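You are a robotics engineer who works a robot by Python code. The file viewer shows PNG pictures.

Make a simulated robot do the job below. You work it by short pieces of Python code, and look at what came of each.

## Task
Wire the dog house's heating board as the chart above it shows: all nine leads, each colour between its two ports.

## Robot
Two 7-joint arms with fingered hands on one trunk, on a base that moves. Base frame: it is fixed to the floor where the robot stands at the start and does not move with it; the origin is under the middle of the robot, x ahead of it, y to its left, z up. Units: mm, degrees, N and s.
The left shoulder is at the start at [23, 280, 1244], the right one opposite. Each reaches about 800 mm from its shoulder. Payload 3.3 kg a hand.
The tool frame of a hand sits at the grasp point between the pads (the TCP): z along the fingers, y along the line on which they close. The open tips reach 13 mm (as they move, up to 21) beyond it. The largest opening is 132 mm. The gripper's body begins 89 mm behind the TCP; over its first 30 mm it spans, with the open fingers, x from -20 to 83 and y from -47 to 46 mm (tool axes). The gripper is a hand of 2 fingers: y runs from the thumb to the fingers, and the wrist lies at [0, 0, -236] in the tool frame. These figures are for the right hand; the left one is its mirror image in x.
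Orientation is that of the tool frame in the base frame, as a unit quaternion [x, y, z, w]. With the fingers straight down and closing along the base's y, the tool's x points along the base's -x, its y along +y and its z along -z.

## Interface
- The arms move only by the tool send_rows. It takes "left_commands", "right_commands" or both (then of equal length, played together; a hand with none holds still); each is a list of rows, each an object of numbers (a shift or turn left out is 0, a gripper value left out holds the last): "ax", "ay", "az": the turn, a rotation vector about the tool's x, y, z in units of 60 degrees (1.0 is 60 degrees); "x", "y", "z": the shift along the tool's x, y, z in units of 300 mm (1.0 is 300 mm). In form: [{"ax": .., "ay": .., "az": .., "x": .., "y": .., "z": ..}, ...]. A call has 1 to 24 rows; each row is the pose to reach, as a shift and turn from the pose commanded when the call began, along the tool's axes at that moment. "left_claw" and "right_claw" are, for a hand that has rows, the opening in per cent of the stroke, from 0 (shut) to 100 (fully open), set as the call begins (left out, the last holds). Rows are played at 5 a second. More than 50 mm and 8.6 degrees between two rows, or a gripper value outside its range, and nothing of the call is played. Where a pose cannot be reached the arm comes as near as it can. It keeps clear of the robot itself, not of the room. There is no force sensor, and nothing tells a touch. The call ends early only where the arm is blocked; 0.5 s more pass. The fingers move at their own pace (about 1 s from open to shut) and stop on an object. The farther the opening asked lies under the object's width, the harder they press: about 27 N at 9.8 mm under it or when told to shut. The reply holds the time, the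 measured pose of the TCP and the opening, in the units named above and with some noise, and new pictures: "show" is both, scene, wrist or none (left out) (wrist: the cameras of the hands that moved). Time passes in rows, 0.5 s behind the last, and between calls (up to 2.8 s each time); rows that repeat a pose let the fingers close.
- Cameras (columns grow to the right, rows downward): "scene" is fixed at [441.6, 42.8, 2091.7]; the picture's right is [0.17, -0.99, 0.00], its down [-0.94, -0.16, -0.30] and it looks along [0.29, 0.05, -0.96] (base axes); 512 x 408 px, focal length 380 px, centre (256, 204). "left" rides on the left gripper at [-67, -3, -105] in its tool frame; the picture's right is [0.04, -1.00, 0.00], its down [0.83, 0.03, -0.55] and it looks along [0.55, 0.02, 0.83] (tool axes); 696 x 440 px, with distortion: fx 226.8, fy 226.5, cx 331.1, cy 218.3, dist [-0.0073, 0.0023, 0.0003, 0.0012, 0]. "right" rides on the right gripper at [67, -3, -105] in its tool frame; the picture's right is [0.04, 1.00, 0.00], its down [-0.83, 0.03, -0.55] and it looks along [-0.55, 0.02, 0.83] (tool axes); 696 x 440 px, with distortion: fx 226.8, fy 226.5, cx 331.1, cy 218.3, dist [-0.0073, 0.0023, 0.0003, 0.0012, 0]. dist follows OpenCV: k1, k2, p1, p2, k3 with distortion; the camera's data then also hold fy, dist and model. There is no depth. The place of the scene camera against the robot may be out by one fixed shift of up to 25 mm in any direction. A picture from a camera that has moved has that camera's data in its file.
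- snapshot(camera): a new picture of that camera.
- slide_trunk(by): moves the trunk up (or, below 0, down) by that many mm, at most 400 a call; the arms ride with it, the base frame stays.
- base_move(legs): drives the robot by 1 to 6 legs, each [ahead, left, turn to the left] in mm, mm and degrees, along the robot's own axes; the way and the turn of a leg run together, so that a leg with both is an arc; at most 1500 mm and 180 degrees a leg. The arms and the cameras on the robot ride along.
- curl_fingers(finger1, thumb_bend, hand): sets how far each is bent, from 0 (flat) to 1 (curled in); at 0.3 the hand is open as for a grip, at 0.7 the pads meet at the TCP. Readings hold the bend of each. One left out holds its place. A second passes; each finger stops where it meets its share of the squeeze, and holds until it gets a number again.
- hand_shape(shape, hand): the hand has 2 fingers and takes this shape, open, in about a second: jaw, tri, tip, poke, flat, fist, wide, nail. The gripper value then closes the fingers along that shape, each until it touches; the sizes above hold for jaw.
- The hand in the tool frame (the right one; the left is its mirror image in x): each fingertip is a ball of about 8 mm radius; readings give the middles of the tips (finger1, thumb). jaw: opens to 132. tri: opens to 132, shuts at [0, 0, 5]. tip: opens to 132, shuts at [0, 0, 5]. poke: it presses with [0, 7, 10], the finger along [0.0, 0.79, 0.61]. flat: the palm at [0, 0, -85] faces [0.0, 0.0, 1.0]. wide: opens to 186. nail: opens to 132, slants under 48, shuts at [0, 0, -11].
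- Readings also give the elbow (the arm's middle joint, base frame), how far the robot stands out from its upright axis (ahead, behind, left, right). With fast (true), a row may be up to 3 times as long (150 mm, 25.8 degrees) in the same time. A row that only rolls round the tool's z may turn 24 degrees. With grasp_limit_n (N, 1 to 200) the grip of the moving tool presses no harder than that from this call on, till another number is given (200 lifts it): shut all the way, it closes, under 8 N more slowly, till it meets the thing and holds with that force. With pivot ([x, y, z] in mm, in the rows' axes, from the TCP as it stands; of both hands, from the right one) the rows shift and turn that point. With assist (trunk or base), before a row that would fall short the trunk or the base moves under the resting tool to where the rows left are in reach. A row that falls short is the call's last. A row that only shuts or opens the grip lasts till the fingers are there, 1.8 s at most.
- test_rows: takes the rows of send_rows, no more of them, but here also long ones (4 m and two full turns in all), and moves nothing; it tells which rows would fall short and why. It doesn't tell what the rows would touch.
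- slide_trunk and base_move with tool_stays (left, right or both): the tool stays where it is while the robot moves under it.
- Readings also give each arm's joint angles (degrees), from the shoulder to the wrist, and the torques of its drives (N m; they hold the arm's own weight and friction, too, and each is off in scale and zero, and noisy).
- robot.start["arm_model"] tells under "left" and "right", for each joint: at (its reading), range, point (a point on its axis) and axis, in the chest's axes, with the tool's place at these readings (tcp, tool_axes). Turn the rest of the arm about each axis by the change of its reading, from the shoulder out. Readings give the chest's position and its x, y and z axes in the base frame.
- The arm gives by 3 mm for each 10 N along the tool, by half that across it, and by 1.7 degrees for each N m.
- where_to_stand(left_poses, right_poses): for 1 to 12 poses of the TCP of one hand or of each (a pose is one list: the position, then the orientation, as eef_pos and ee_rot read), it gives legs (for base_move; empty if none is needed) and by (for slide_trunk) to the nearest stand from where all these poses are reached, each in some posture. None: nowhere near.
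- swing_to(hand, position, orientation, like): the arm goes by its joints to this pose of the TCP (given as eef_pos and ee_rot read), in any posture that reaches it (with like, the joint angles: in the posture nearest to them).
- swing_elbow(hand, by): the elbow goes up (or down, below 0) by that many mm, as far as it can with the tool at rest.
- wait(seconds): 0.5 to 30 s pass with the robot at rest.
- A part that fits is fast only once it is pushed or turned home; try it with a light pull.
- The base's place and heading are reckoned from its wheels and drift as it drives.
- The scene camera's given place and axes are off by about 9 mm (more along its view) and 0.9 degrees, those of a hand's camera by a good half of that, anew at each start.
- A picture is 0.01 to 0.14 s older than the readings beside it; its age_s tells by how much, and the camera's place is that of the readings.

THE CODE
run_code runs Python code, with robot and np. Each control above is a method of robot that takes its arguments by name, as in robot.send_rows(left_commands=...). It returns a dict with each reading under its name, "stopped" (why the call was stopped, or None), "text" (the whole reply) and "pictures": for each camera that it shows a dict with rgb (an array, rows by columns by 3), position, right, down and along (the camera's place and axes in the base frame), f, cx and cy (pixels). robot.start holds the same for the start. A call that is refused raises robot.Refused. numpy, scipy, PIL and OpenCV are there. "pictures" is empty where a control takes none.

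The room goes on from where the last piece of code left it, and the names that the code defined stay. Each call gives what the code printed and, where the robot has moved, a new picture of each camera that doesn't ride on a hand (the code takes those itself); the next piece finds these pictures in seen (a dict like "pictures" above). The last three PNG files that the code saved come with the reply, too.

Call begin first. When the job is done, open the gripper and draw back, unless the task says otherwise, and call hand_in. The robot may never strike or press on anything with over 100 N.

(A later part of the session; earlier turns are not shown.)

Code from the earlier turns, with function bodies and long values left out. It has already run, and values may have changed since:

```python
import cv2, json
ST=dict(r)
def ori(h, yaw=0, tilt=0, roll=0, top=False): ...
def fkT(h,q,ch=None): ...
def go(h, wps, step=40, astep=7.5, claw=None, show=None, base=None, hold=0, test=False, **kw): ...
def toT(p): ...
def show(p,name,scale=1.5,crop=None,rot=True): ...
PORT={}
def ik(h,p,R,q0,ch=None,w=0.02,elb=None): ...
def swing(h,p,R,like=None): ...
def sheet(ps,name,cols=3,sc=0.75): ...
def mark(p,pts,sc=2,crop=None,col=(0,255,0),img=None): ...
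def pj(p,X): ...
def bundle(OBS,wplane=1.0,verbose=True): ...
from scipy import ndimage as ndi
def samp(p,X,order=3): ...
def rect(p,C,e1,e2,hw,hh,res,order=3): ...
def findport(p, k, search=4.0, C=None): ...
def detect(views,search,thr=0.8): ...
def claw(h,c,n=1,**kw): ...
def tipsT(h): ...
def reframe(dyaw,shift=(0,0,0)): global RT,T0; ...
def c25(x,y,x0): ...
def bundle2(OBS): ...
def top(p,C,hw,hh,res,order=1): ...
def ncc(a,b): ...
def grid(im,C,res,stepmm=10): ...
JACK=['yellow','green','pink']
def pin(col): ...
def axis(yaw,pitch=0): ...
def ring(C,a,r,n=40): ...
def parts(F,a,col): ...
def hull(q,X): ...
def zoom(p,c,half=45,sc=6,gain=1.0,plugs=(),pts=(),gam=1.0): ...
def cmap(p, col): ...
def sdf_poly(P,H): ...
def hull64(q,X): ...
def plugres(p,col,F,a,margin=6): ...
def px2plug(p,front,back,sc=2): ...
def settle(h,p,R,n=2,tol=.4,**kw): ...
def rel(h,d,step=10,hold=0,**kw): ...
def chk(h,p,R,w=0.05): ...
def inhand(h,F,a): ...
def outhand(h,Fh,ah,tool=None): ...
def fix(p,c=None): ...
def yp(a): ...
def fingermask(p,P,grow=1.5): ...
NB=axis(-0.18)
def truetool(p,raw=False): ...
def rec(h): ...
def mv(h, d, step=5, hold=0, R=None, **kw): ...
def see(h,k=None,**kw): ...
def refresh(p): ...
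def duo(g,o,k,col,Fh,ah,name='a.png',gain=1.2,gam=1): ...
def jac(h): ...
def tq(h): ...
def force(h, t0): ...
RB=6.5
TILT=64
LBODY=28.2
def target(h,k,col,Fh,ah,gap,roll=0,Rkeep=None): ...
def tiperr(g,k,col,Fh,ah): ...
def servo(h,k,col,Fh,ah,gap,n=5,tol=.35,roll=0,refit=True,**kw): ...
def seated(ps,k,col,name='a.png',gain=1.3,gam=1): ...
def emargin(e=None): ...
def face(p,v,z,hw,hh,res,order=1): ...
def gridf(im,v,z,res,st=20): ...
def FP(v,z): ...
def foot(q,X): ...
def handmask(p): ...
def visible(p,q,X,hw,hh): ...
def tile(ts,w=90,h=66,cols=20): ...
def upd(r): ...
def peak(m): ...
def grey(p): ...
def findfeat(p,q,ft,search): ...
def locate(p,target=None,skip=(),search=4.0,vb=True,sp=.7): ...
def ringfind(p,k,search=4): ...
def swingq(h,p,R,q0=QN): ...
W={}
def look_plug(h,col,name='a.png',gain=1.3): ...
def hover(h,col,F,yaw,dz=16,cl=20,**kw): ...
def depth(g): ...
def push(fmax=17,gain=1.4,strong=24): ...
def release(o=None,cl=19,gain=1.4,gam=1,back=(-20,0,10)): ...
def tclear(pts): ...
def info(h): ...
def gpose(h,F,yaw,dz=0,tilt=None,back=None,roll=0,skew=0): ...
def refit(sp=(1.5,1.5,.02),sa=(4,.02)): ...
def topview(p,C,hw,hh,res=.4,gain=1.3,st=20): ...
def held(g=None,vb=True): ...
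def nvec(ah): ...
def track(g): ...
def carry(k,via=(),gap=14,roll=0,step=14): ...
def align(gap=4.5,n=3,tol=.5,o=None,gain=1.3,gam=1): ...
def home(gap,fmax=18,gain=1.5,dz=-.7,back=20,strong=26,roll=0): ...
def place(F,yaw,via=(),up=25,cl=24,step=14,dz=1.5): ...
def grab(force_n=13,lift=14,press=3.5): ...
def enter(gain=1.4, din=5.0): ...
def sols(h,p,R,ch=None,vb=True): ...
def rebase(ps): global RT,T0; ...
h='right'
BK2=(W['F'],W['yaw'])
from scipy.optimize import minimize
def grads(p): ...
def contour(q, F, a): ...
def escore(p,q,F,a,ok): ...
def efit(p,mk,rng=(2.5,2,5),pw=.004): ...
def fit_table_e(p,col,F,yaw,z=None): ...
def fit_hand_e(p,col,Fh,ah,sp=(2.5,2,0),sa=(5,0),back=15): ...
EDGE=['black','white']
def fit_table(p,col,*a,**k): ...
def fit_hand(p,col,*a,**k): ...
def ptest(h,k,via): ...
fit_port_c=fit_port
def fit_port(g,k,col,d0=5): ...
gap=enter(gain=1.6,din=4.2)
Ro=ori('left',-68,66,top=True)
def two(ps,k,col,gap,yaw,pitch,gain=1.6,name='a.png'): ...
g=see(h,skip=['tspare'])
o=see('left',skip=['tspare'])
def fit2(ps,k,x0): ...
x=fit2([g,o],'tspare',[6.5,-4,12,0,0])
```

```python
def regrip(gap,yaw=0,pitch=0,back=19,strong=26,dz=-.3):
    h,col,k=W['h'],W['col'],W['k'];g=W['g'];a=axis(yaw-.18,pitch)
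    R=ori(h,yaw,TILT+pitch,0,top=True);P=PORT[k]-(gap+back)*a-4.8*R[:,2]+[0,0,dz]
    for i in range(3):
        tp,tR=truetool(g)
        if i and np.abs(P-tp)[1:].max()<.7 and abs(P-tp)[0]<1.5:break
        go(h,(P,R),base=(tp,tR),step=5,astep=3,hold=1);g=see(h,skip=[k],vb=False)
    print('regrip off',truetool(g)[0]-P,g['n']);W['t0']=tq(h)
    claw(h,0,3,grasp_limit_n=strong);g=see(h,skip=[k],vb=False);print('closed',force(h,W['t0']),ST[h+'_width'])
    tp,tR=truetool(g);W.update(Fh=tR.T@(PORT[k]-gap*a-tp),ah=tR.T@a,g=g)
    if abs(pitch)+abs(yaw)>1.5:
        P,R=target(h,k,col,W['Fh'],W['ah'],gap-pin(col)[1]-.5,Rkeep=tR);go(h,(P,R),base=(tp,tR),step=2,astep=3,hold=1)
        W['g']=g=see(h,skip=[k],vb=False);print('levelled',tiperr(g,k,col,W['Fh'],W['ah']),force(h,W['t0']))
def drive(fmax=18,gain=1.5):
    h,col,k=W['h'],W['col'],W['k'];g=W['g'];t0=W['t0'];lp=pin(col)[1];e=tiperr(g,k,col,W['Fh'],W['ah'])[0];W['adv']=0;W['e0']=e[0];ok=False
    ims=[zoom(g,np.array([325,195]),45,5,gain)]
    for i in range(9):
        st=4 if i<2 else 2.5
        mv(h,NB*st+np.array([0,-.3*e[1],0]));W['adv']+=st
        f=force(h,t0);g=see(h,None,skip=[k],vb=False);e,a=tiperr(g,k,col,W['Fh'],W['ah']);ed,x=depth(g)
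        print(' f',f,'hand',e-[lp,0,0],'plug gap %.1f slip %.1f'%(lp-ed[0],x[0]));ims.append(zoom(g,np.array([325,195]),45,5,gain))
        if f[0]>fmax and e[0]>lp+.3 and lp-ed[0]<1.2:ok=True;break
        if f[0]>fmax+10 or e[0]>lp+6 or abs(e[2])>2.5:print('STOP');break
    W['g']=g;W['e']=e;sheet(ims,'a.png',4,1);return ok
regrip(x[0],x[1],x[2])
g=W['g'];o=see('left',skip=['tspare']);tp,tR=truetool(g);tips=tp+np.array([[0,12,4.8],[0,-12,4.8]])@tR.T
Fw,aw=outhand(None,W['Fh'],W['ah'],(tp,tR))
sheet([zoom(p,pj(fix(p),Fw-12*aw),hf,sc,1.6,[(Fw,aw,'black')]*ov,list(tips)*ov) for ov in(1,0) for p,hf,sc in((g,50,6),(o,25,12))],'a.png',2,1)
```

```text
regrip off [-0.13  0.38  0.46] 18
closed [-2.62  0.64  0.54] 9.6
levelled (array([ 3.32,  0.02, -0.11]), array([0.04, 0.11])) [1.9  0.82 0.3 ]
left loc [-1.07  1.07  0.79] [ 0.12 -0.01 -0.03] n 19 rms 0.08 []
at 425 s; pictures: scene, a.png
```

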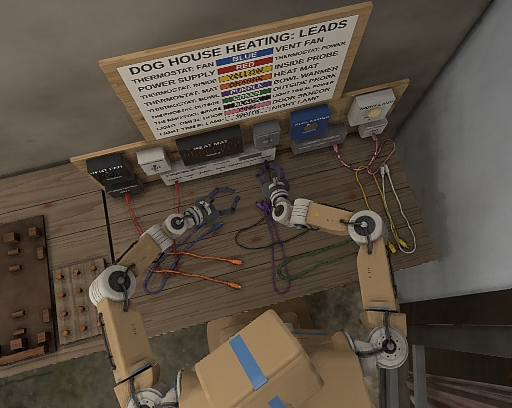

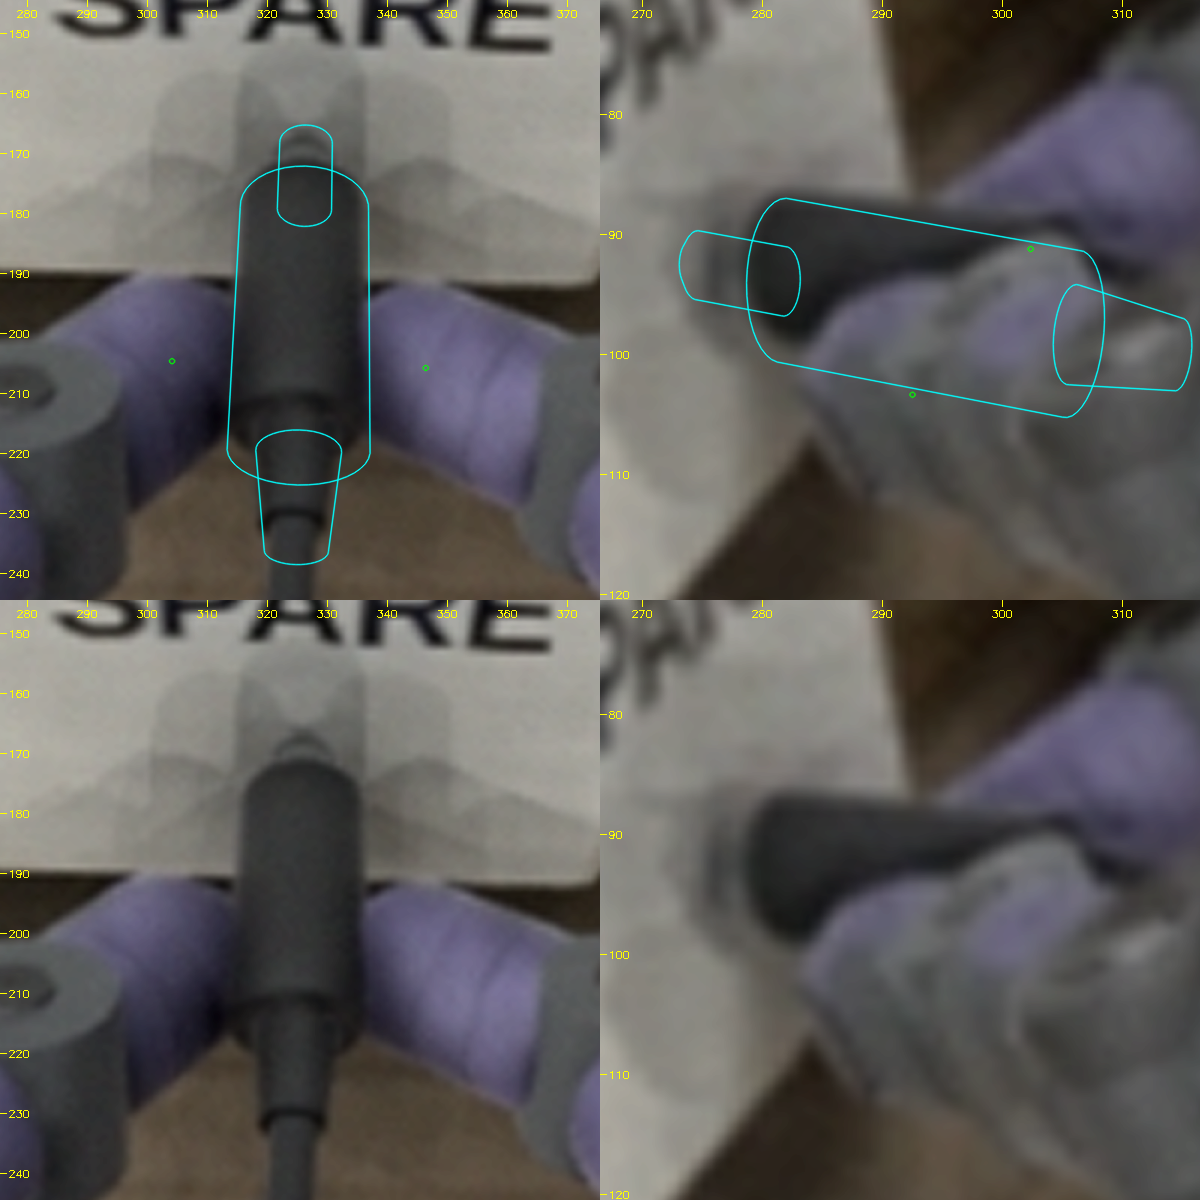

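```python
mv(h,[.5,0,-2.0],hold=1)
g=see(h,skip=['tspare'],vb=False);o=see('left',skip=['tspare'],vb=False);W['g']=g
x=fit2([g,o],'tspare',[6,0,0,0,0]);two([g,o],'tspare','black',x[0],x[1],x[2],name='c.png')
tp,tR=truetool(g);W.update(Fh=tR.T@(PORT['tspare']-x[0]*NB-tp),ah=tR.T@NB)
if abs(x[2])<4:
    if drive(gain=1.6):release('left',gain=1.6)
```

```text
[ 6.93 -0.29 -2.44  0.08 -0.47] -1.5461799448489024
 f [ 5.88  1.88 -0.42] hand [-5.59  0.58 -1.08] plug gap 5.8 slip -0.2
 f [10.31  1.67 -0.04] hand [-3.35  0.59 -1.1 ] plug gap 4.0 slip -0.6
 f [8.16 1.46 0.95] hand [-0.19  0.62 -1.12] plug gap 0.6 slip -0.4
 f [12.74  1.75  0.18] hand [ 1.4   0.91 -1.26] plug gap -0.8 slip -0.6
 f [16.61  1.05 -0.22] hand [ 1.81  0.84 -1.45] plug gap -0.9 slip -0.9
 f [22.72  0.55 -0.79] hand [ 2.86  0.84 -2.03] plug gap -1.5 slip -1.4
unloaded 8.210231991356636 [ 5.14 -0.33  3.63]
right loc [-0.09  0.01  0.47] [ 0.14  0.03 -0.06] n 19 rms 0.19 []
left loc [-0.98  0.79  0.31] [ 0.12 -0.01 -0.08] n 19 rms 0.08 []
gap estimate [-4.4  -0.36]
at 432 s; pictures: scene, c.png, a.png, b.png
```

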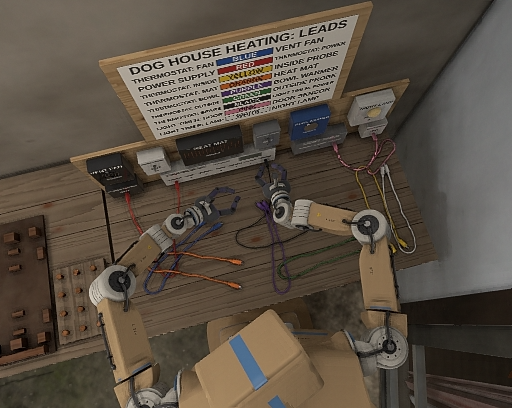

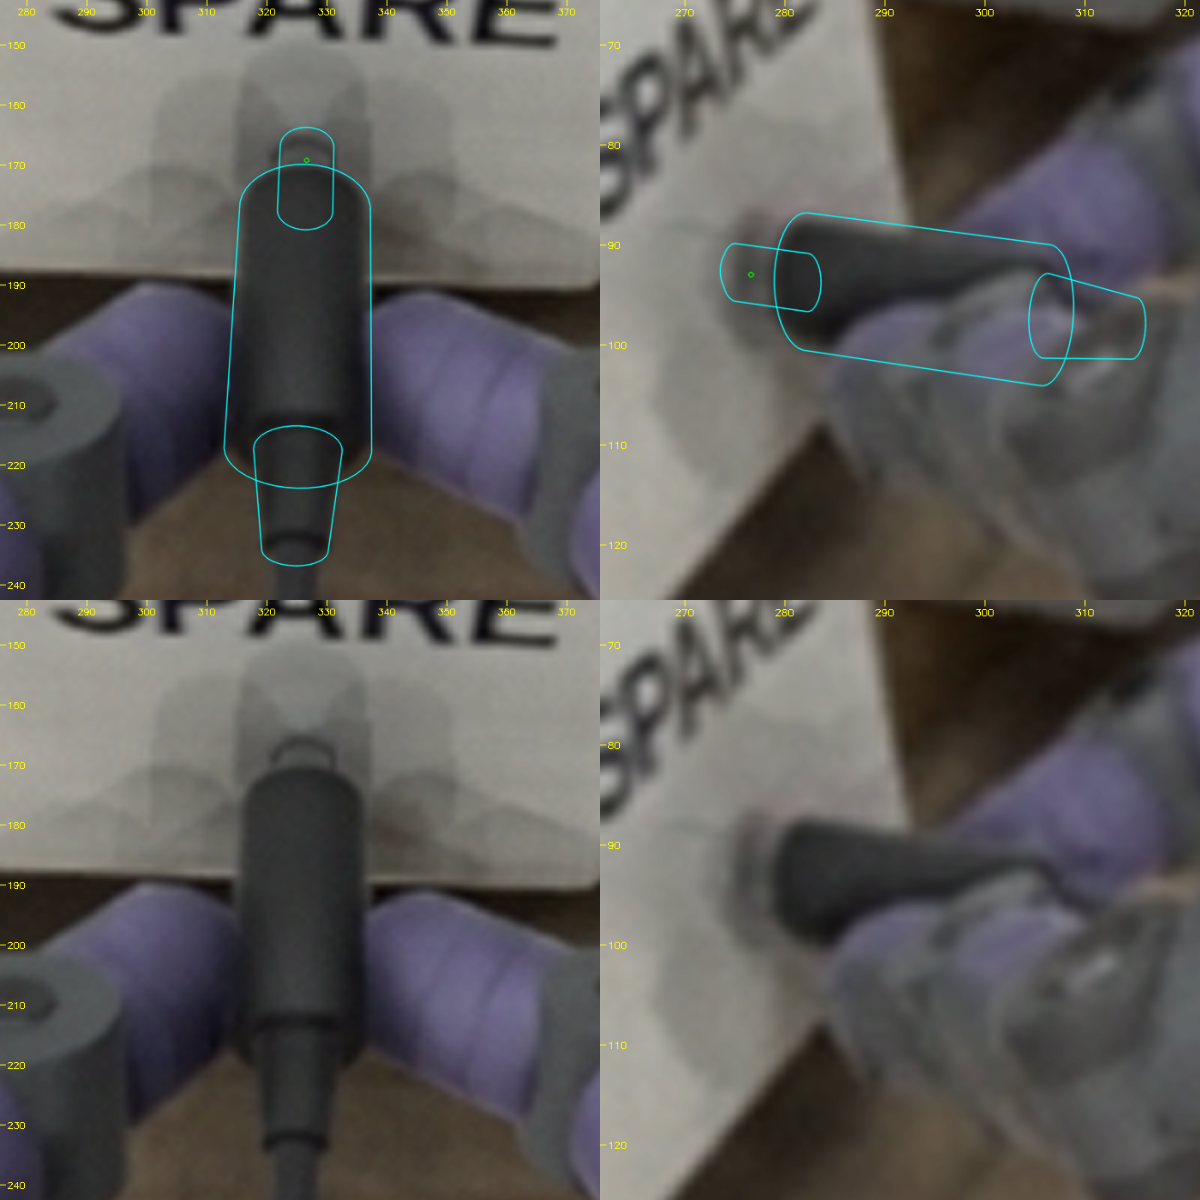

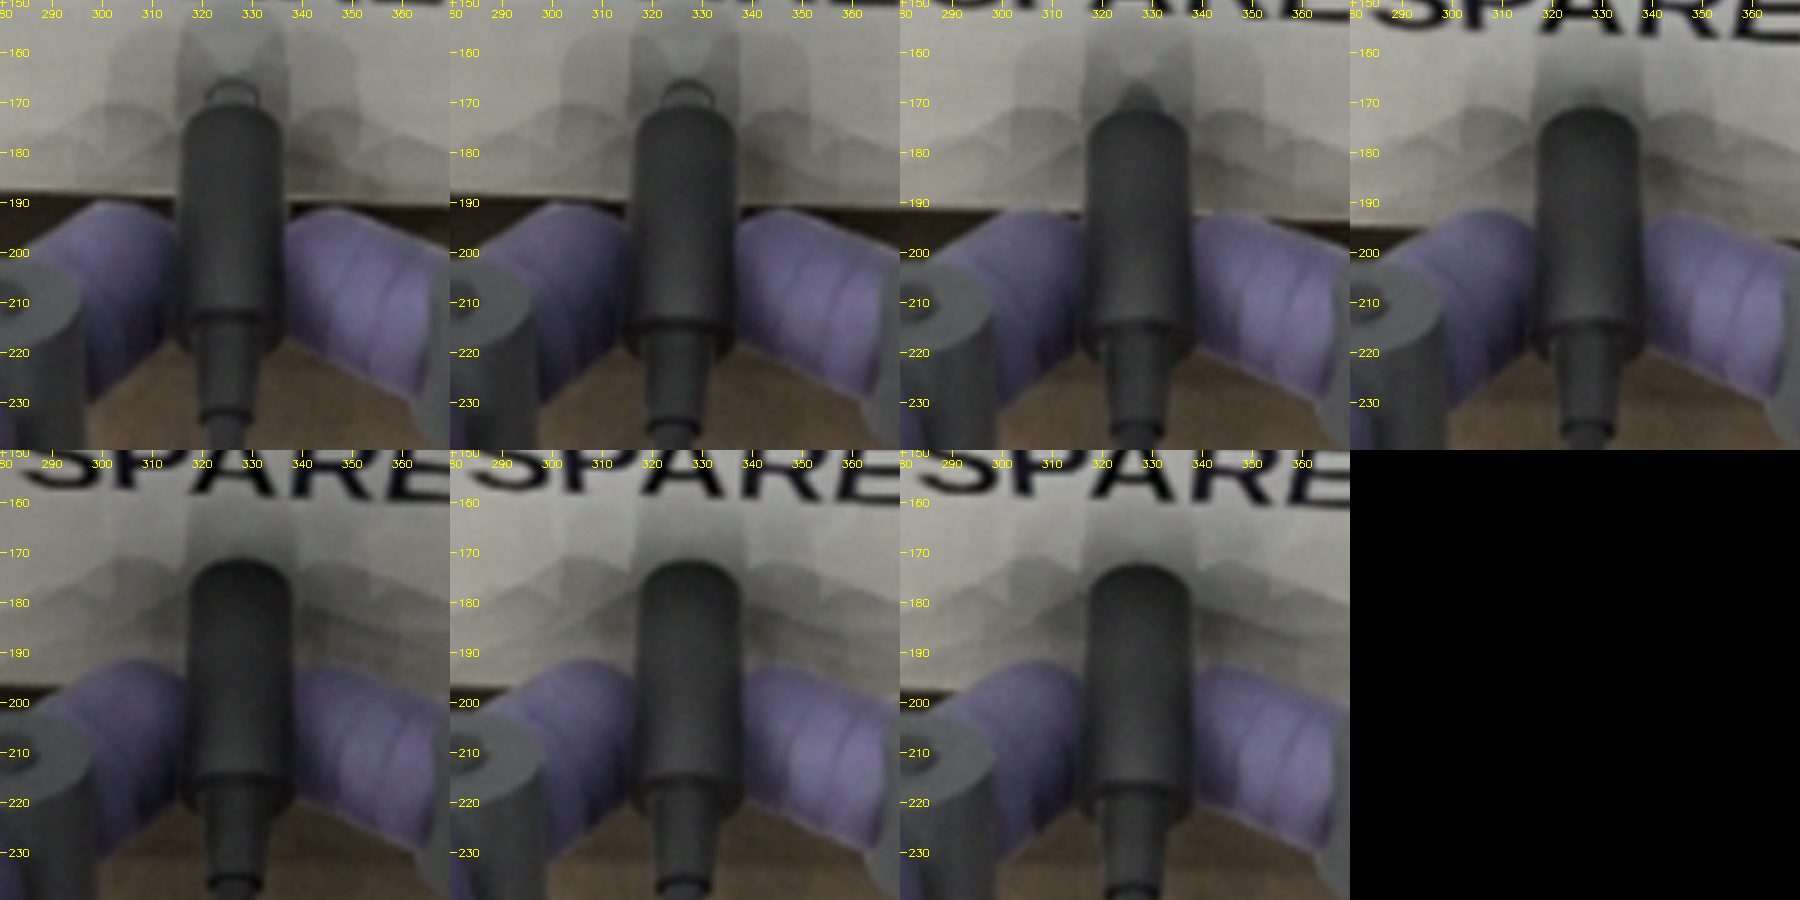

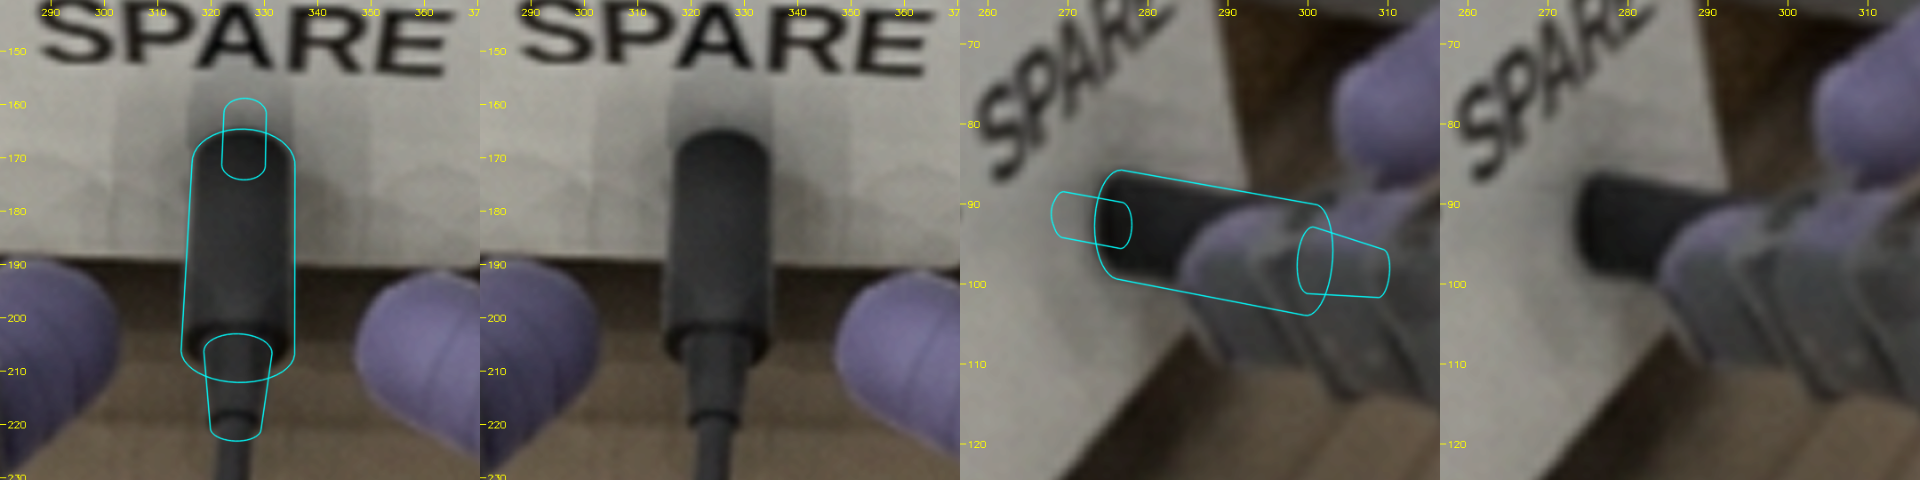

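```python
mv(h,[-35,0,50],step=15)
go('left',(np.array([330,200,930]),ori('left',-60,66,top=True)),step=35)
F,yaw=BK2
r=go(h,[(np.array([310,-120,920]),ori(h,-25,35,top=True)),gpose(h,F,yaw,70,tilt=0)],claw=60,step=30,hold=2);info(h)
A=rec(h);show(A,'b.png',1.5,rot=False)
W.update(h=h,col='black',F=F,yaw=yaw);g=look_plug(h,'black')
```

```text
right p [ 206. -146.  908.] z [-0. -0. -1.] w 78.0 q [ 120   32 -120   97  -73   21  -40] elb [  45. -280. 1257.] table 278 wall 252
plug [ 210.95 -168.28  826.1 ] -77.6 res 0.76 n 0
at 438 s; pictures: scene, b.png, a.png
```

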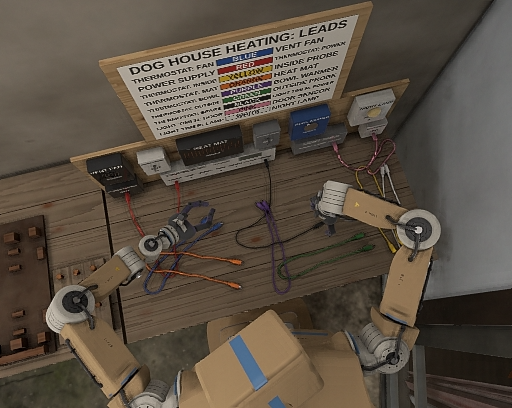

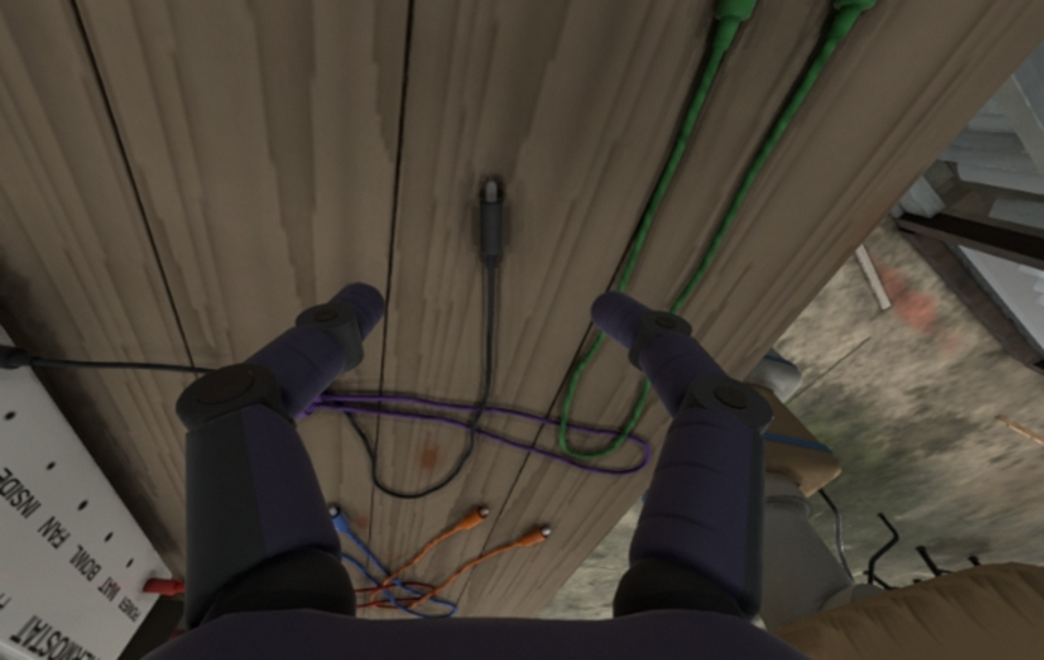

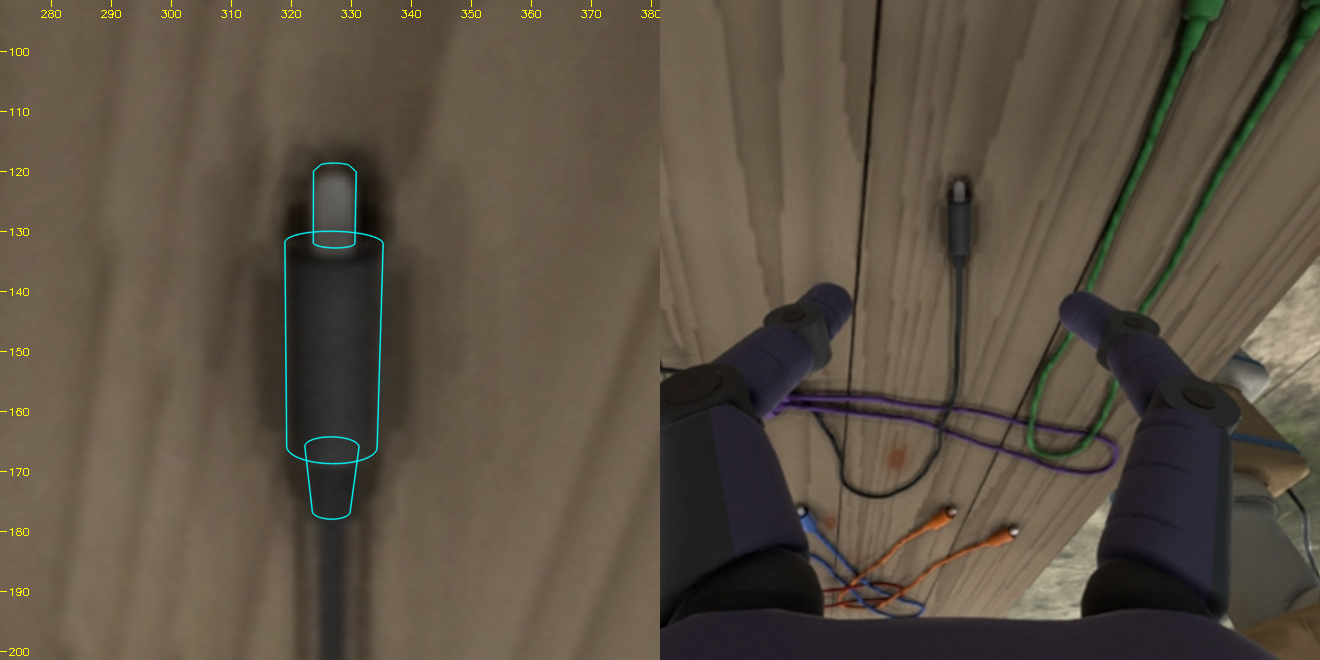

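```python
def swingbest(h,p,R,pref=None,minm=4):
    S=[s for s in sols(h,p,R,vb=False) if tclear(fkT(h,s[0])[2])>30 and (h=='left' or emargin(s[1])>60) and (pref is None or pref(s[0]))]
    s=max(S,key=lambda s:s[2]);print('choose',s[0].round(0),'margin',round(s[2]));return swing(h,np.array(p,float),R,s[0])
g=hover(h,'black',W['F'],W['yaw'],dz=20,cl=20,tilt=0,back=15)
grab(force_n=10,lift=3)
place((328,-222),-20,via=[(235,-225,3,-60)],cl=22)
g=look_plug(h,'black','b.png');F,yaw=W['F'],W['yaw']
sols(h,*gpose(h,F,yaw,0))
```

```text
right p [ 208. -154.  853.] z [ 0.  0. -1.] w 23.4 q [ 113   33 -122   97  -68   14  -42] elb [  59. -284. 1225.] table 223 wall 253
plug [ 210.72 -166.52  826.1 ] -75.7 res 0.72 n 0
plug [ 211.37 -167.22  826.1 ] -76.5 res 0.74 n 0
touch 2 [ 0.46 -0.14 -4.98] ball height 10.4 n 0 roll -0.2
held [15.42  0.67  7.83] [ 1.    0.01 -0.  ] w 10.4 ball 9.46 res 0.77 [-0.85 -0.47 -3.27]
  held t=444 w=10.3 [ 0.06  0.19 -0.41] [[-0.4, 12.1, 3.7], [0.2, -11.7, 3.9]]
right p [ 312. -214.  834.] z [ 0. -0. -1.] w 10.3 q [ 102   16 -135   45  -64   36 -129] elb [  93. -208. 1183.] table 204 wall 343
  held t=448 w=10.3 [ 0.11 -0.14  1.03] [[-0.4, 12.1, 3.7], [0.2, -11.7, 3.9]]
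plug [ 326.28 -226.12  826.1 ] -45.3 res 0.74 n 0
   [  54.   31.  -75.   94.  -29. -101. -141.] elb [  20. -273.  996.] margin 14 table 66 wall 249
   [  94.   -4. -147.   83.  -84.  -36.  -32.] elb [ 103. -113. 1139.] margin 0 table 67 wall 441
   [  66.   29. -110.   91.   47. -103.  172.] elb [  45. -264. 1028.] margin 0 table 51 wall 268
   [ 21. -17. -14.  86.  71. -24.  66.] elb [-70. -54. 902.] margin 6 table 36 wall 433
at 451 s; pictures: scene, a.png, b.png
```

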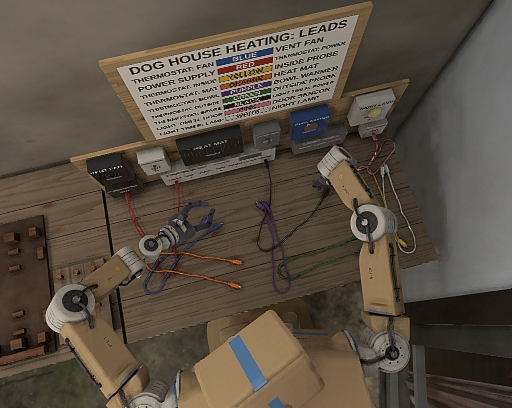

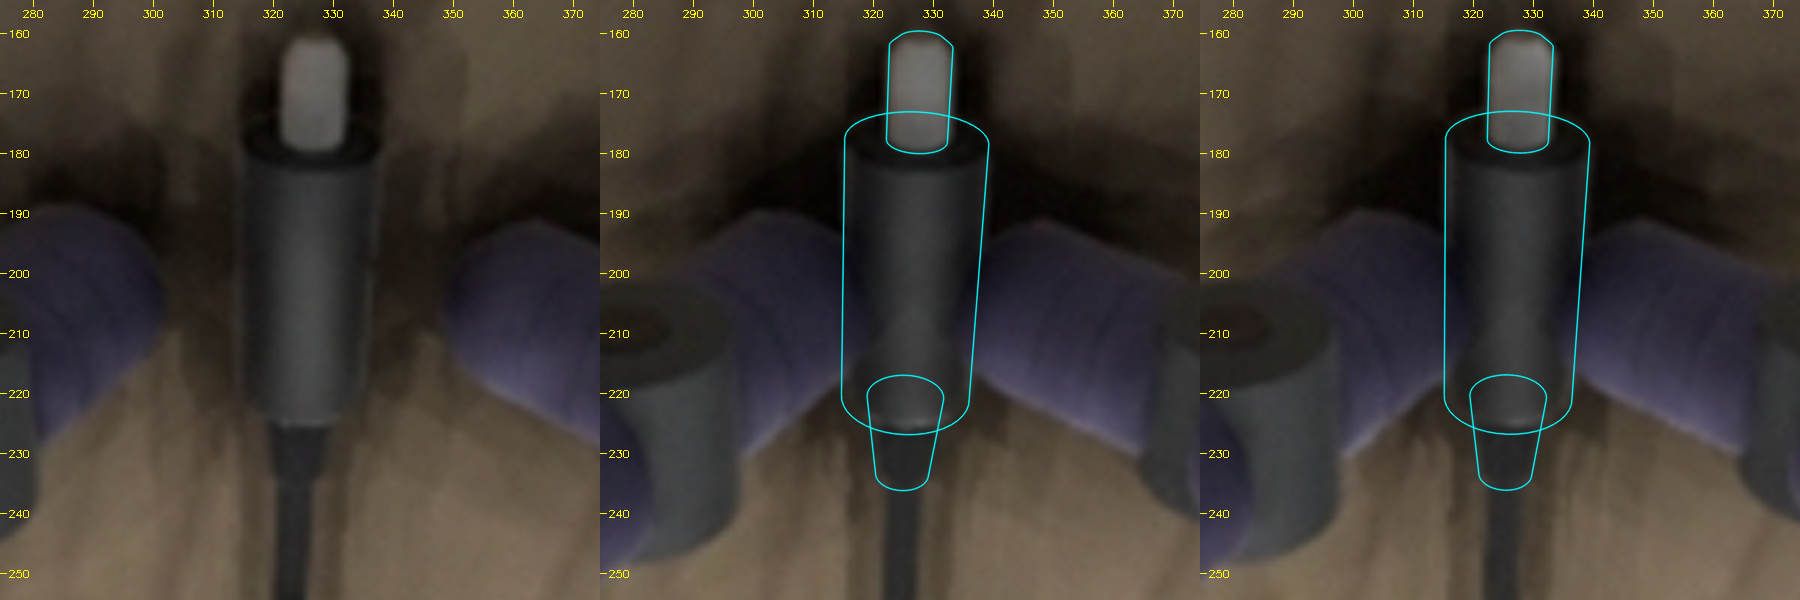

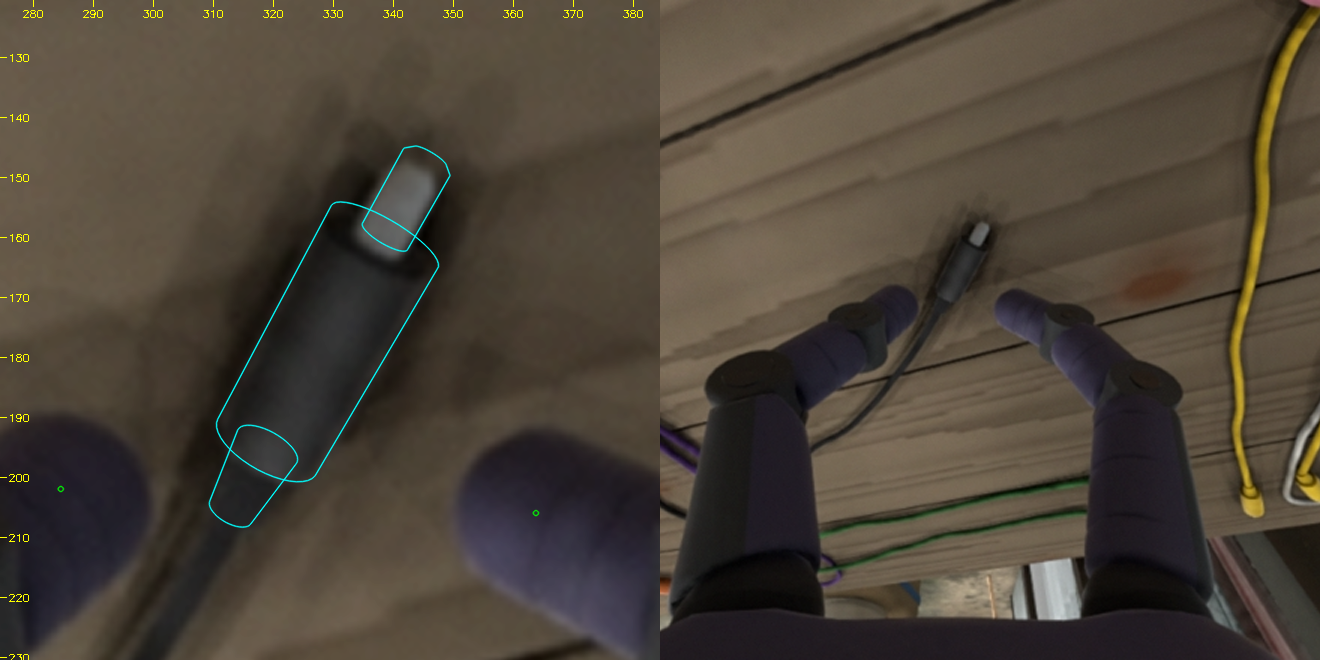

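```python
mv(h,[0,0,50],step=25)
swingq(h,*gpose(h,F,yaw,70),[58,34,-74,98,-35,-103,-143])
g=hover(h,'black',F,yaw,cl=19,back=18)
r=go('left',(np.array([365,50,905]),ori('left',-65,68,top=True)),step=35,hold=1);info('left')
via=[(np.array([365,-195,860]),ori(h,-20,64,top=True))]
assert ptest(h,'lpower',via)
grab()
carry('lpower',via,step=12);align(gain=1.8,o='left',gap=6)
```

```text
plan [  48.   29.  -53.  103.  -39. -110. -151.] 0.1 [  11. -268.  982.] 5
right p [ 310. -210.  901.] z [ 0.63 -0.64 -0.44] w 28.5 q [  47   29  -51  104  -40 -111 -151] elb [   8. -268.  977.] table 101 wall 249
right p [ 311. -210.  846.] z [ 0.63 -0.64 -0.43] w 24.1 q [  50   30  -64   96  -42 -104 -137] elb [  14. -269.  984.] table 83 wall 251
plug [ 325.37 -224.74  826.1 ] -45.1 res 0.80 n 4
left p [365.  48. 905.] z [ 0.39 -0.84 -0.38] w 13.5 q [  91    7 -129   66   15    4 -167] elb [ 121.  427. 1129.] table 128 
every row is in reach
plug [ 325.82 -224.49  826.1 ] -44.8 res 0.78 n 2
touch 3 [ 0.13 -0.68 -4.53] ball height 9.0 n 2 roll -0.1
held [ 5.21 -1.13 21.64] [0.44 0.04 0.9 ] w 7.4 ball 9.06 res 0.81 [-2.48 -0.67 -4.38]
  held t=465 w=8.8 [-0.13  0.11 -1.35] [[0.5, 9.7, 4.8], [-0.6, -14.7, 3.1]]
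 via [0.01 0.19 0.03]
right p [ 433. -180.  870.] z [ 0.9   0.01 -0.43] w 8.1 q [  95   37 -133   87    3  -40 -150] elb [  52. -305. 1150.] table 106 wall 229
right loc [ 0.67  0.93 -0.49] [ 0.05 -0.13 -0.04] n 16 rms 0.11 [('lpower', array([0.1 , 0.05]))]
 arrived [ 0.04 -0.34 -0.81]
 servo [-12.27   2.06   0.07] [0.71 0.22] 16 0
 servo [-7.88  0.56  1.27] [-0.61 -0.18] 14 [-0.41  0.22  0.55]
 servo [-5.44 -0.88 -1.01] [-0.64  0.21] 13 [-0.16  0.01 -0.01]
 servo [-5.62  0.01  0.02] [0.04 0.09] 14 [ 0.08 -0.07 -0.18]
tip-port [-5.62  0.01  0.02] yaw,pitch [0.04 0.09]
at 471 s; pictures: scene, a.png, b.png
```

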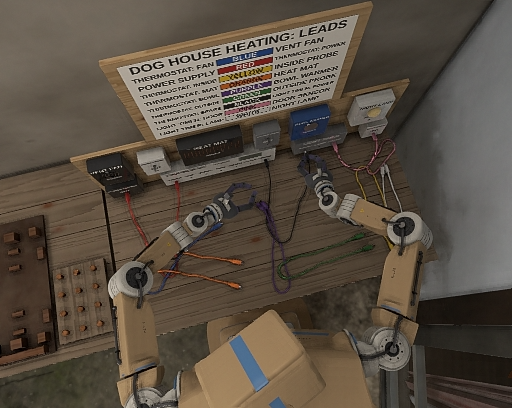

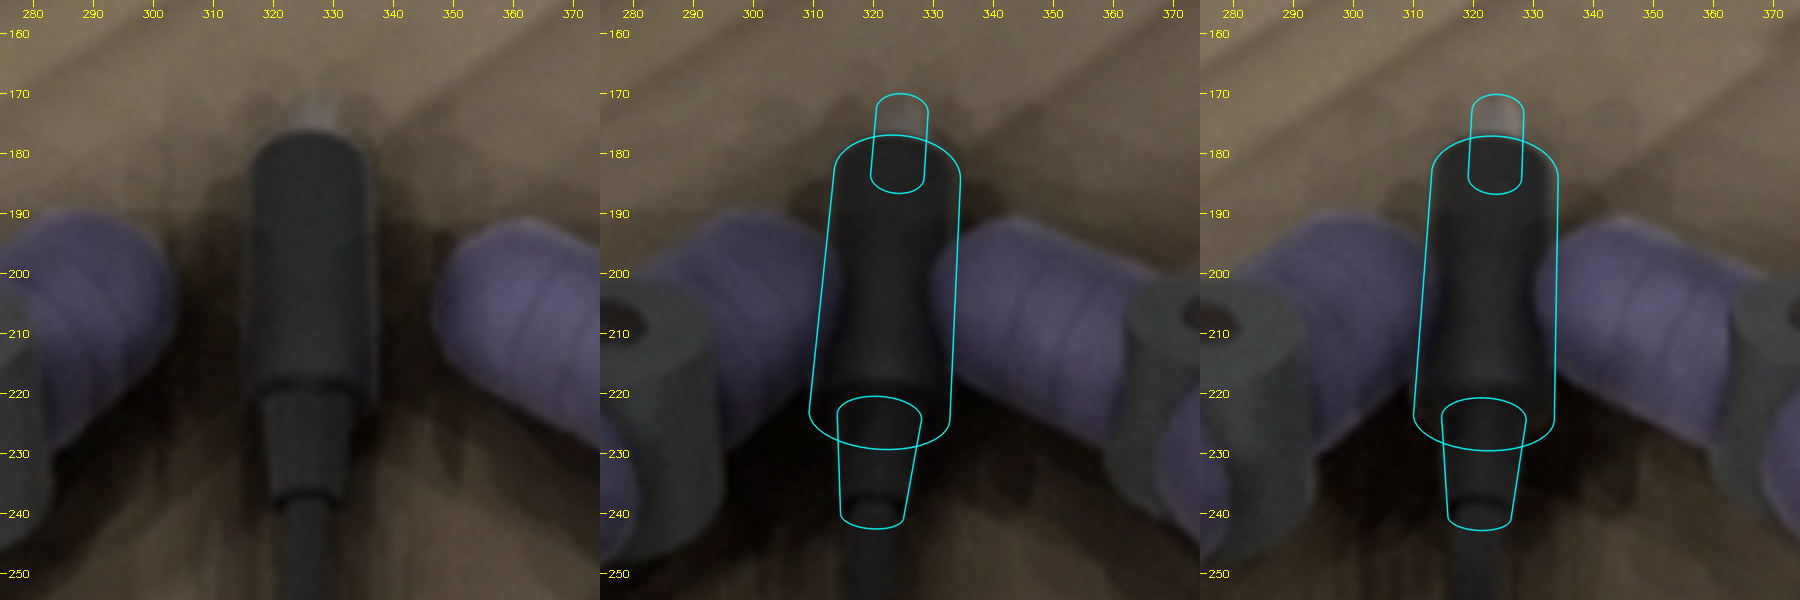

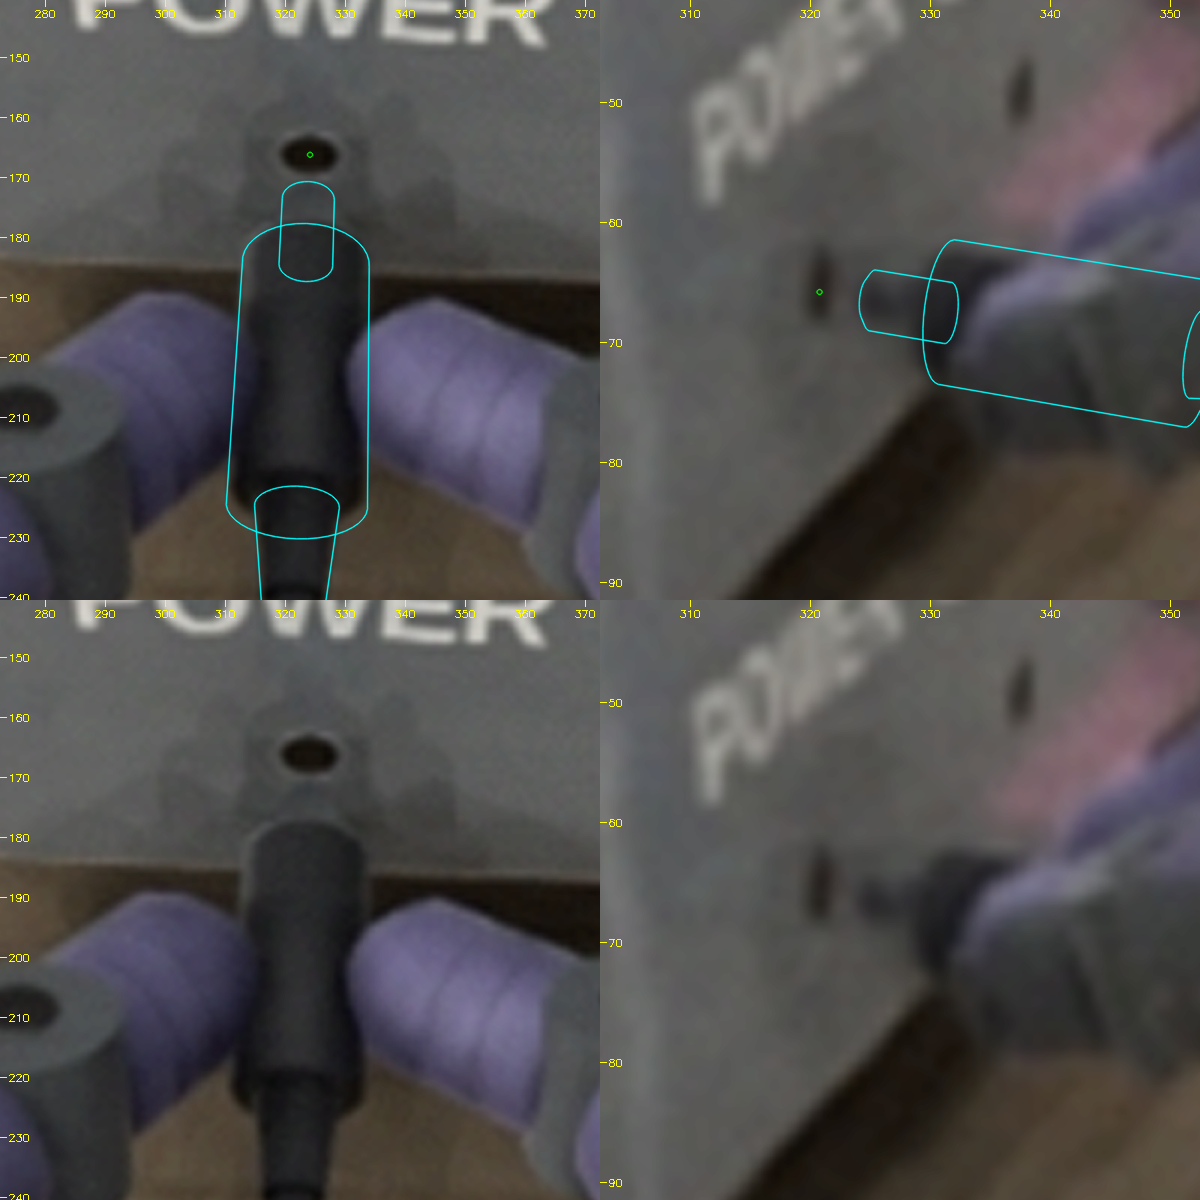

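```python
def enter(gain=1.5,o=None,zb=.3):
    h,col,k=W['h'],W['col'],W['k'];g=W['g'];lp=pin(col)[1];ims=[];din=6.5 if col in JACK else 4.3;b=np.array([0,0,zb])
    e=tiperr(g,k,col,W['Fh'],W['ah'])[0]-b
    for i in range(4):
        if i>0 and np.hypot(e[1],e[2])<.8:break
        mv(h,[max(-e[0]-1.5,0),-.6*e[1],-.6*e[2]]);g=see(h,None,skip=[k],vb=False);track(g);e=tiperr(g,k,col,W['Fh'],W['ah'])[0]-b;print(' near',e)
    t0=tq(h);W['t0']=t0;ok=False;adv=0;e0=e[0]
    for i in range(6):
        st=3 if i<2 else 2.2
        mv(h,NB*st+np.array([0,-.55*e[1],-.45*e[2]]));adv+=st
        f=force(h,t0);g=see(h,None,skip=[k],vb=False);e=tiperr(g,k,col,W['Fh'],W['ah'])[0]-b;ed,x=depth(g)
        print(' f',f,'hand',e,'plug',ed,'slip %.1f yaw %.1f'%(x[0],x[3]));ims.append(zoom(g,np.array([325,190]),45,5,gain))
        if ed[0]<1.2 and f[0]>6:print('NOT IN');break
        if ed[0]>din or (ed[0]>2.2 and (f[0]>7 or x[0]<-2.3)):ok=True;break
    W['g']=g;W['e']=e;sheet(ims,'c.png',4,1)
    if not ok:return None
    mv(h,-NB*max(adv-(e[0]-e0)-1.5,0),step=4)
    claw(h,17,2);return hang(lp-ed[0],o,gain)
def hang(d0,o=None,gain=1.5):
    h,col,k=W['h'],W['col'],W['k']
    ps=[see(h,skip=[k],vb=False)]
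    mv(h,[-24,0,4],step=8,hold=1);W['g']=see(h,skip=[k],vb=False);ps.append(W['g'])
    if o:ps.append(see(o,skip=[k],vb=False))
    x=fit3(ps,k,[d0,0,4,0,0]);two(ps,k,col,*x[:3],gain=gain,name='b.png');W['hang']=x;return x
def contour2(q,F,a):
    # as contour, plus the top of the rear rim
    uv,n=contour(q,F,a);c=q['position']-F;w=c-(c@a)*a;w/=np.linalg.norm(w);s=np.cross(a,w);th=np.radians(np.linspace(-55,55,8))[:,None]
    P=F-LBODY*a+RB*(np.cos(th)*w+np.sin(th)*s);T=-np.sin(th)*w+np.cos(th)*s;u2=pj(q,P);t=pj(q,P+.1*T)-u2;t/=np.linalg.norm(t,axis=1)[:,None]
    return np.r_[uv,u2],np.r_[n,np.c_[-t[:,1],t[:,0]]]
def fit3(ps,k,x0):
    def mk(x):
        a=axis(x[1],x[2]);return PORT[k]+[0,x[3],x[4]]-x[0]*a,a
    qs=[fix(p) for p in ps];oks=[fingermask(p,contour2(q,*mk(x0))[0],2.5) for p,q in zip(ps,qs)]
    def sc(p,q,x,ok):
        uv,n=contour2(q,*mk(x));uv,n=uv[ok],n[ok];xy=[uv[:,1],uv[:,0]]
        return np.mean(np.sqrt(np.sqrt(sum((ndi.map_coordinates(gx,xy,order=1)*n[:,0]+ndi.map_coordinates(gy,xy,order=1)*n[:,1])**2 for gx,gy in grads(p)))+.02))
    f=lambda x:-sum(sc(p,q,x,ok) for p,q,ok in zip(ps,qs,oks))+.2*(x[3]**2+x[4]**2)
    best=min((minimize(f,np.array(x0)+[dg,0,dp,0,0],method='Nelder-Mead',options=dict(initial_simplex=np.array(x0)+[dg,0,dp,0,0]+np.r_[np.zeros((1,5)),np.diag([1,2,3,.2,.2])],xatol=.03,fatol=1e-4)) for dp in(-4,2,8) for dg in(-1,1)),key=lambda s:s.fun)
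    print('hang gap,yaw,pitch',best.x,round(best.fun,2));return best.x
x=enter(1.8,'left')
```

```text
near [-1.21 -1.11 -0.22]
 near [-0.9  -1.02  0.61]
 near [-0.81  1.13  0.96]
 near [-1.93 -0.47 -0.44]
 f [ 6.88  1.01 -2.76] hand [ 1.04 -0.14 -0.24] plug [ 0.85 -0.96  0.06] slip -0.2 yaw 1.4
NOT IN
at 474 s; pictures: scene, c.png
```

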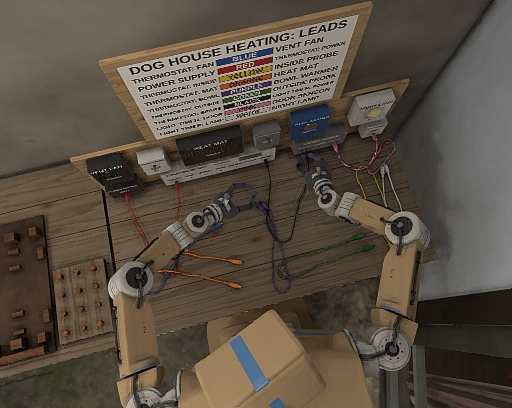

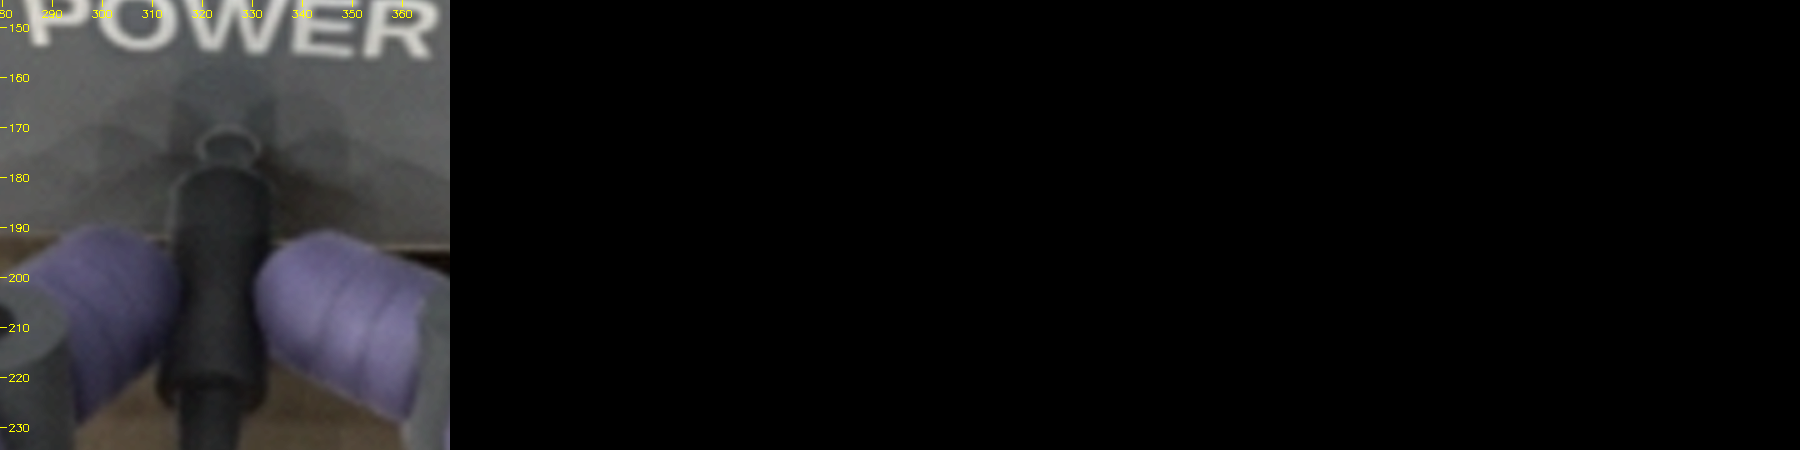

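```python
def enter(gain=1.5,o=None,zb=.3,near=True):
    h,col,k=W['h'],W['col'],W['k'];g=W['g'];lp=pin(col)[1];ims=[];din=6.5 if col in JACK else 4.3;b=np.array([0,0,zb])
    e=tiperr(g,k,col,W['Fh'],W['ah'])[0]-b
    for i in range(3*near):
        if i>0 and np.hypot(e[1],e[2])<1.15:break
        mv(h,[max(-e[0]-1.5,0),-.5*e[1],-.5*e[2]]);g=see(h,None,skip=[k],vb=False);track(g);e=tiperr(g,k,col,W['Fh'],W['ah'])[0]-b;print(' near',e)
    t0=tq(h);W['t0']=t0;ok=False;adv=0;e0=e[0]
    for i in range(6):
        st=3 if e[0]<1 else 2.2
        mv(h,NB*st+np.array([0,-.5*e[1],-.45*e[2]]));adv+=st
        f=force(h,t0);g=see(h,None,skip=[k],vb=False);e=tiperr(g,k,col,W['Fh'],W['ah'])[0]-b;ed,x=depth(g);lost=adv-(ed[0]-e0)
        print(' f',f,'hand',e,'plug',ed,'slip %.1f yaw %.1f lost %.1f'%(x[0],x[3],lost));ims.append(zoom(g,np.array([325,190]),45,5,gain))
        if ed[0]<1.5 and lost>3.6:print('NOT IN');break
        if ed[0]>din or (ed[0]>2 and (lost>4.5 or x[0]<-2.3)):ok=True;break
    W['g']=g;W['e']=e;sheet(ims,'c.png',4,1)
    if not ok:return None
    mv(h,-NB*max(adv-(e[0]-e0)-1.5,0),step=4)
    claw(h,17,2);return hang(lp-ed[0],o,gain)
x=enter(1.8,'left',near=False)
```

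```text
f [0.39 0.18 0.26] hand [ 2.26 -0.01 -0.17] plug [ 1.43 -0.76  0.13] slip -0.8 yaw 1.2 lost 1.8
 f [ 4.62  0.49 -0.73] hand [3.93 0.65 0.68] plug [ 2.38 -0.47  0.98] slip -1.5 yaw 2.5 lost 3.1
 f [ 7.26  0.32 -1.56] hand [ 4.69  0.4  -0.66] plug [ 3.4  -0.49 -0.36] slip -1.3 yaw 2.1 lost 4.2
 f [ 7.99 -0.44 -0.35] hand [ 5.93  0.32 -0.15] plug [ 5.78 -2.55  0.15] slip -0.0 yaw 4.7 lost 4.1
hang gap,yaw,pitch [ 4.79 -3.54  0.59 -0.   -0.14] -2.1
at 478 s; pictures: scene, c.png, b.png
```

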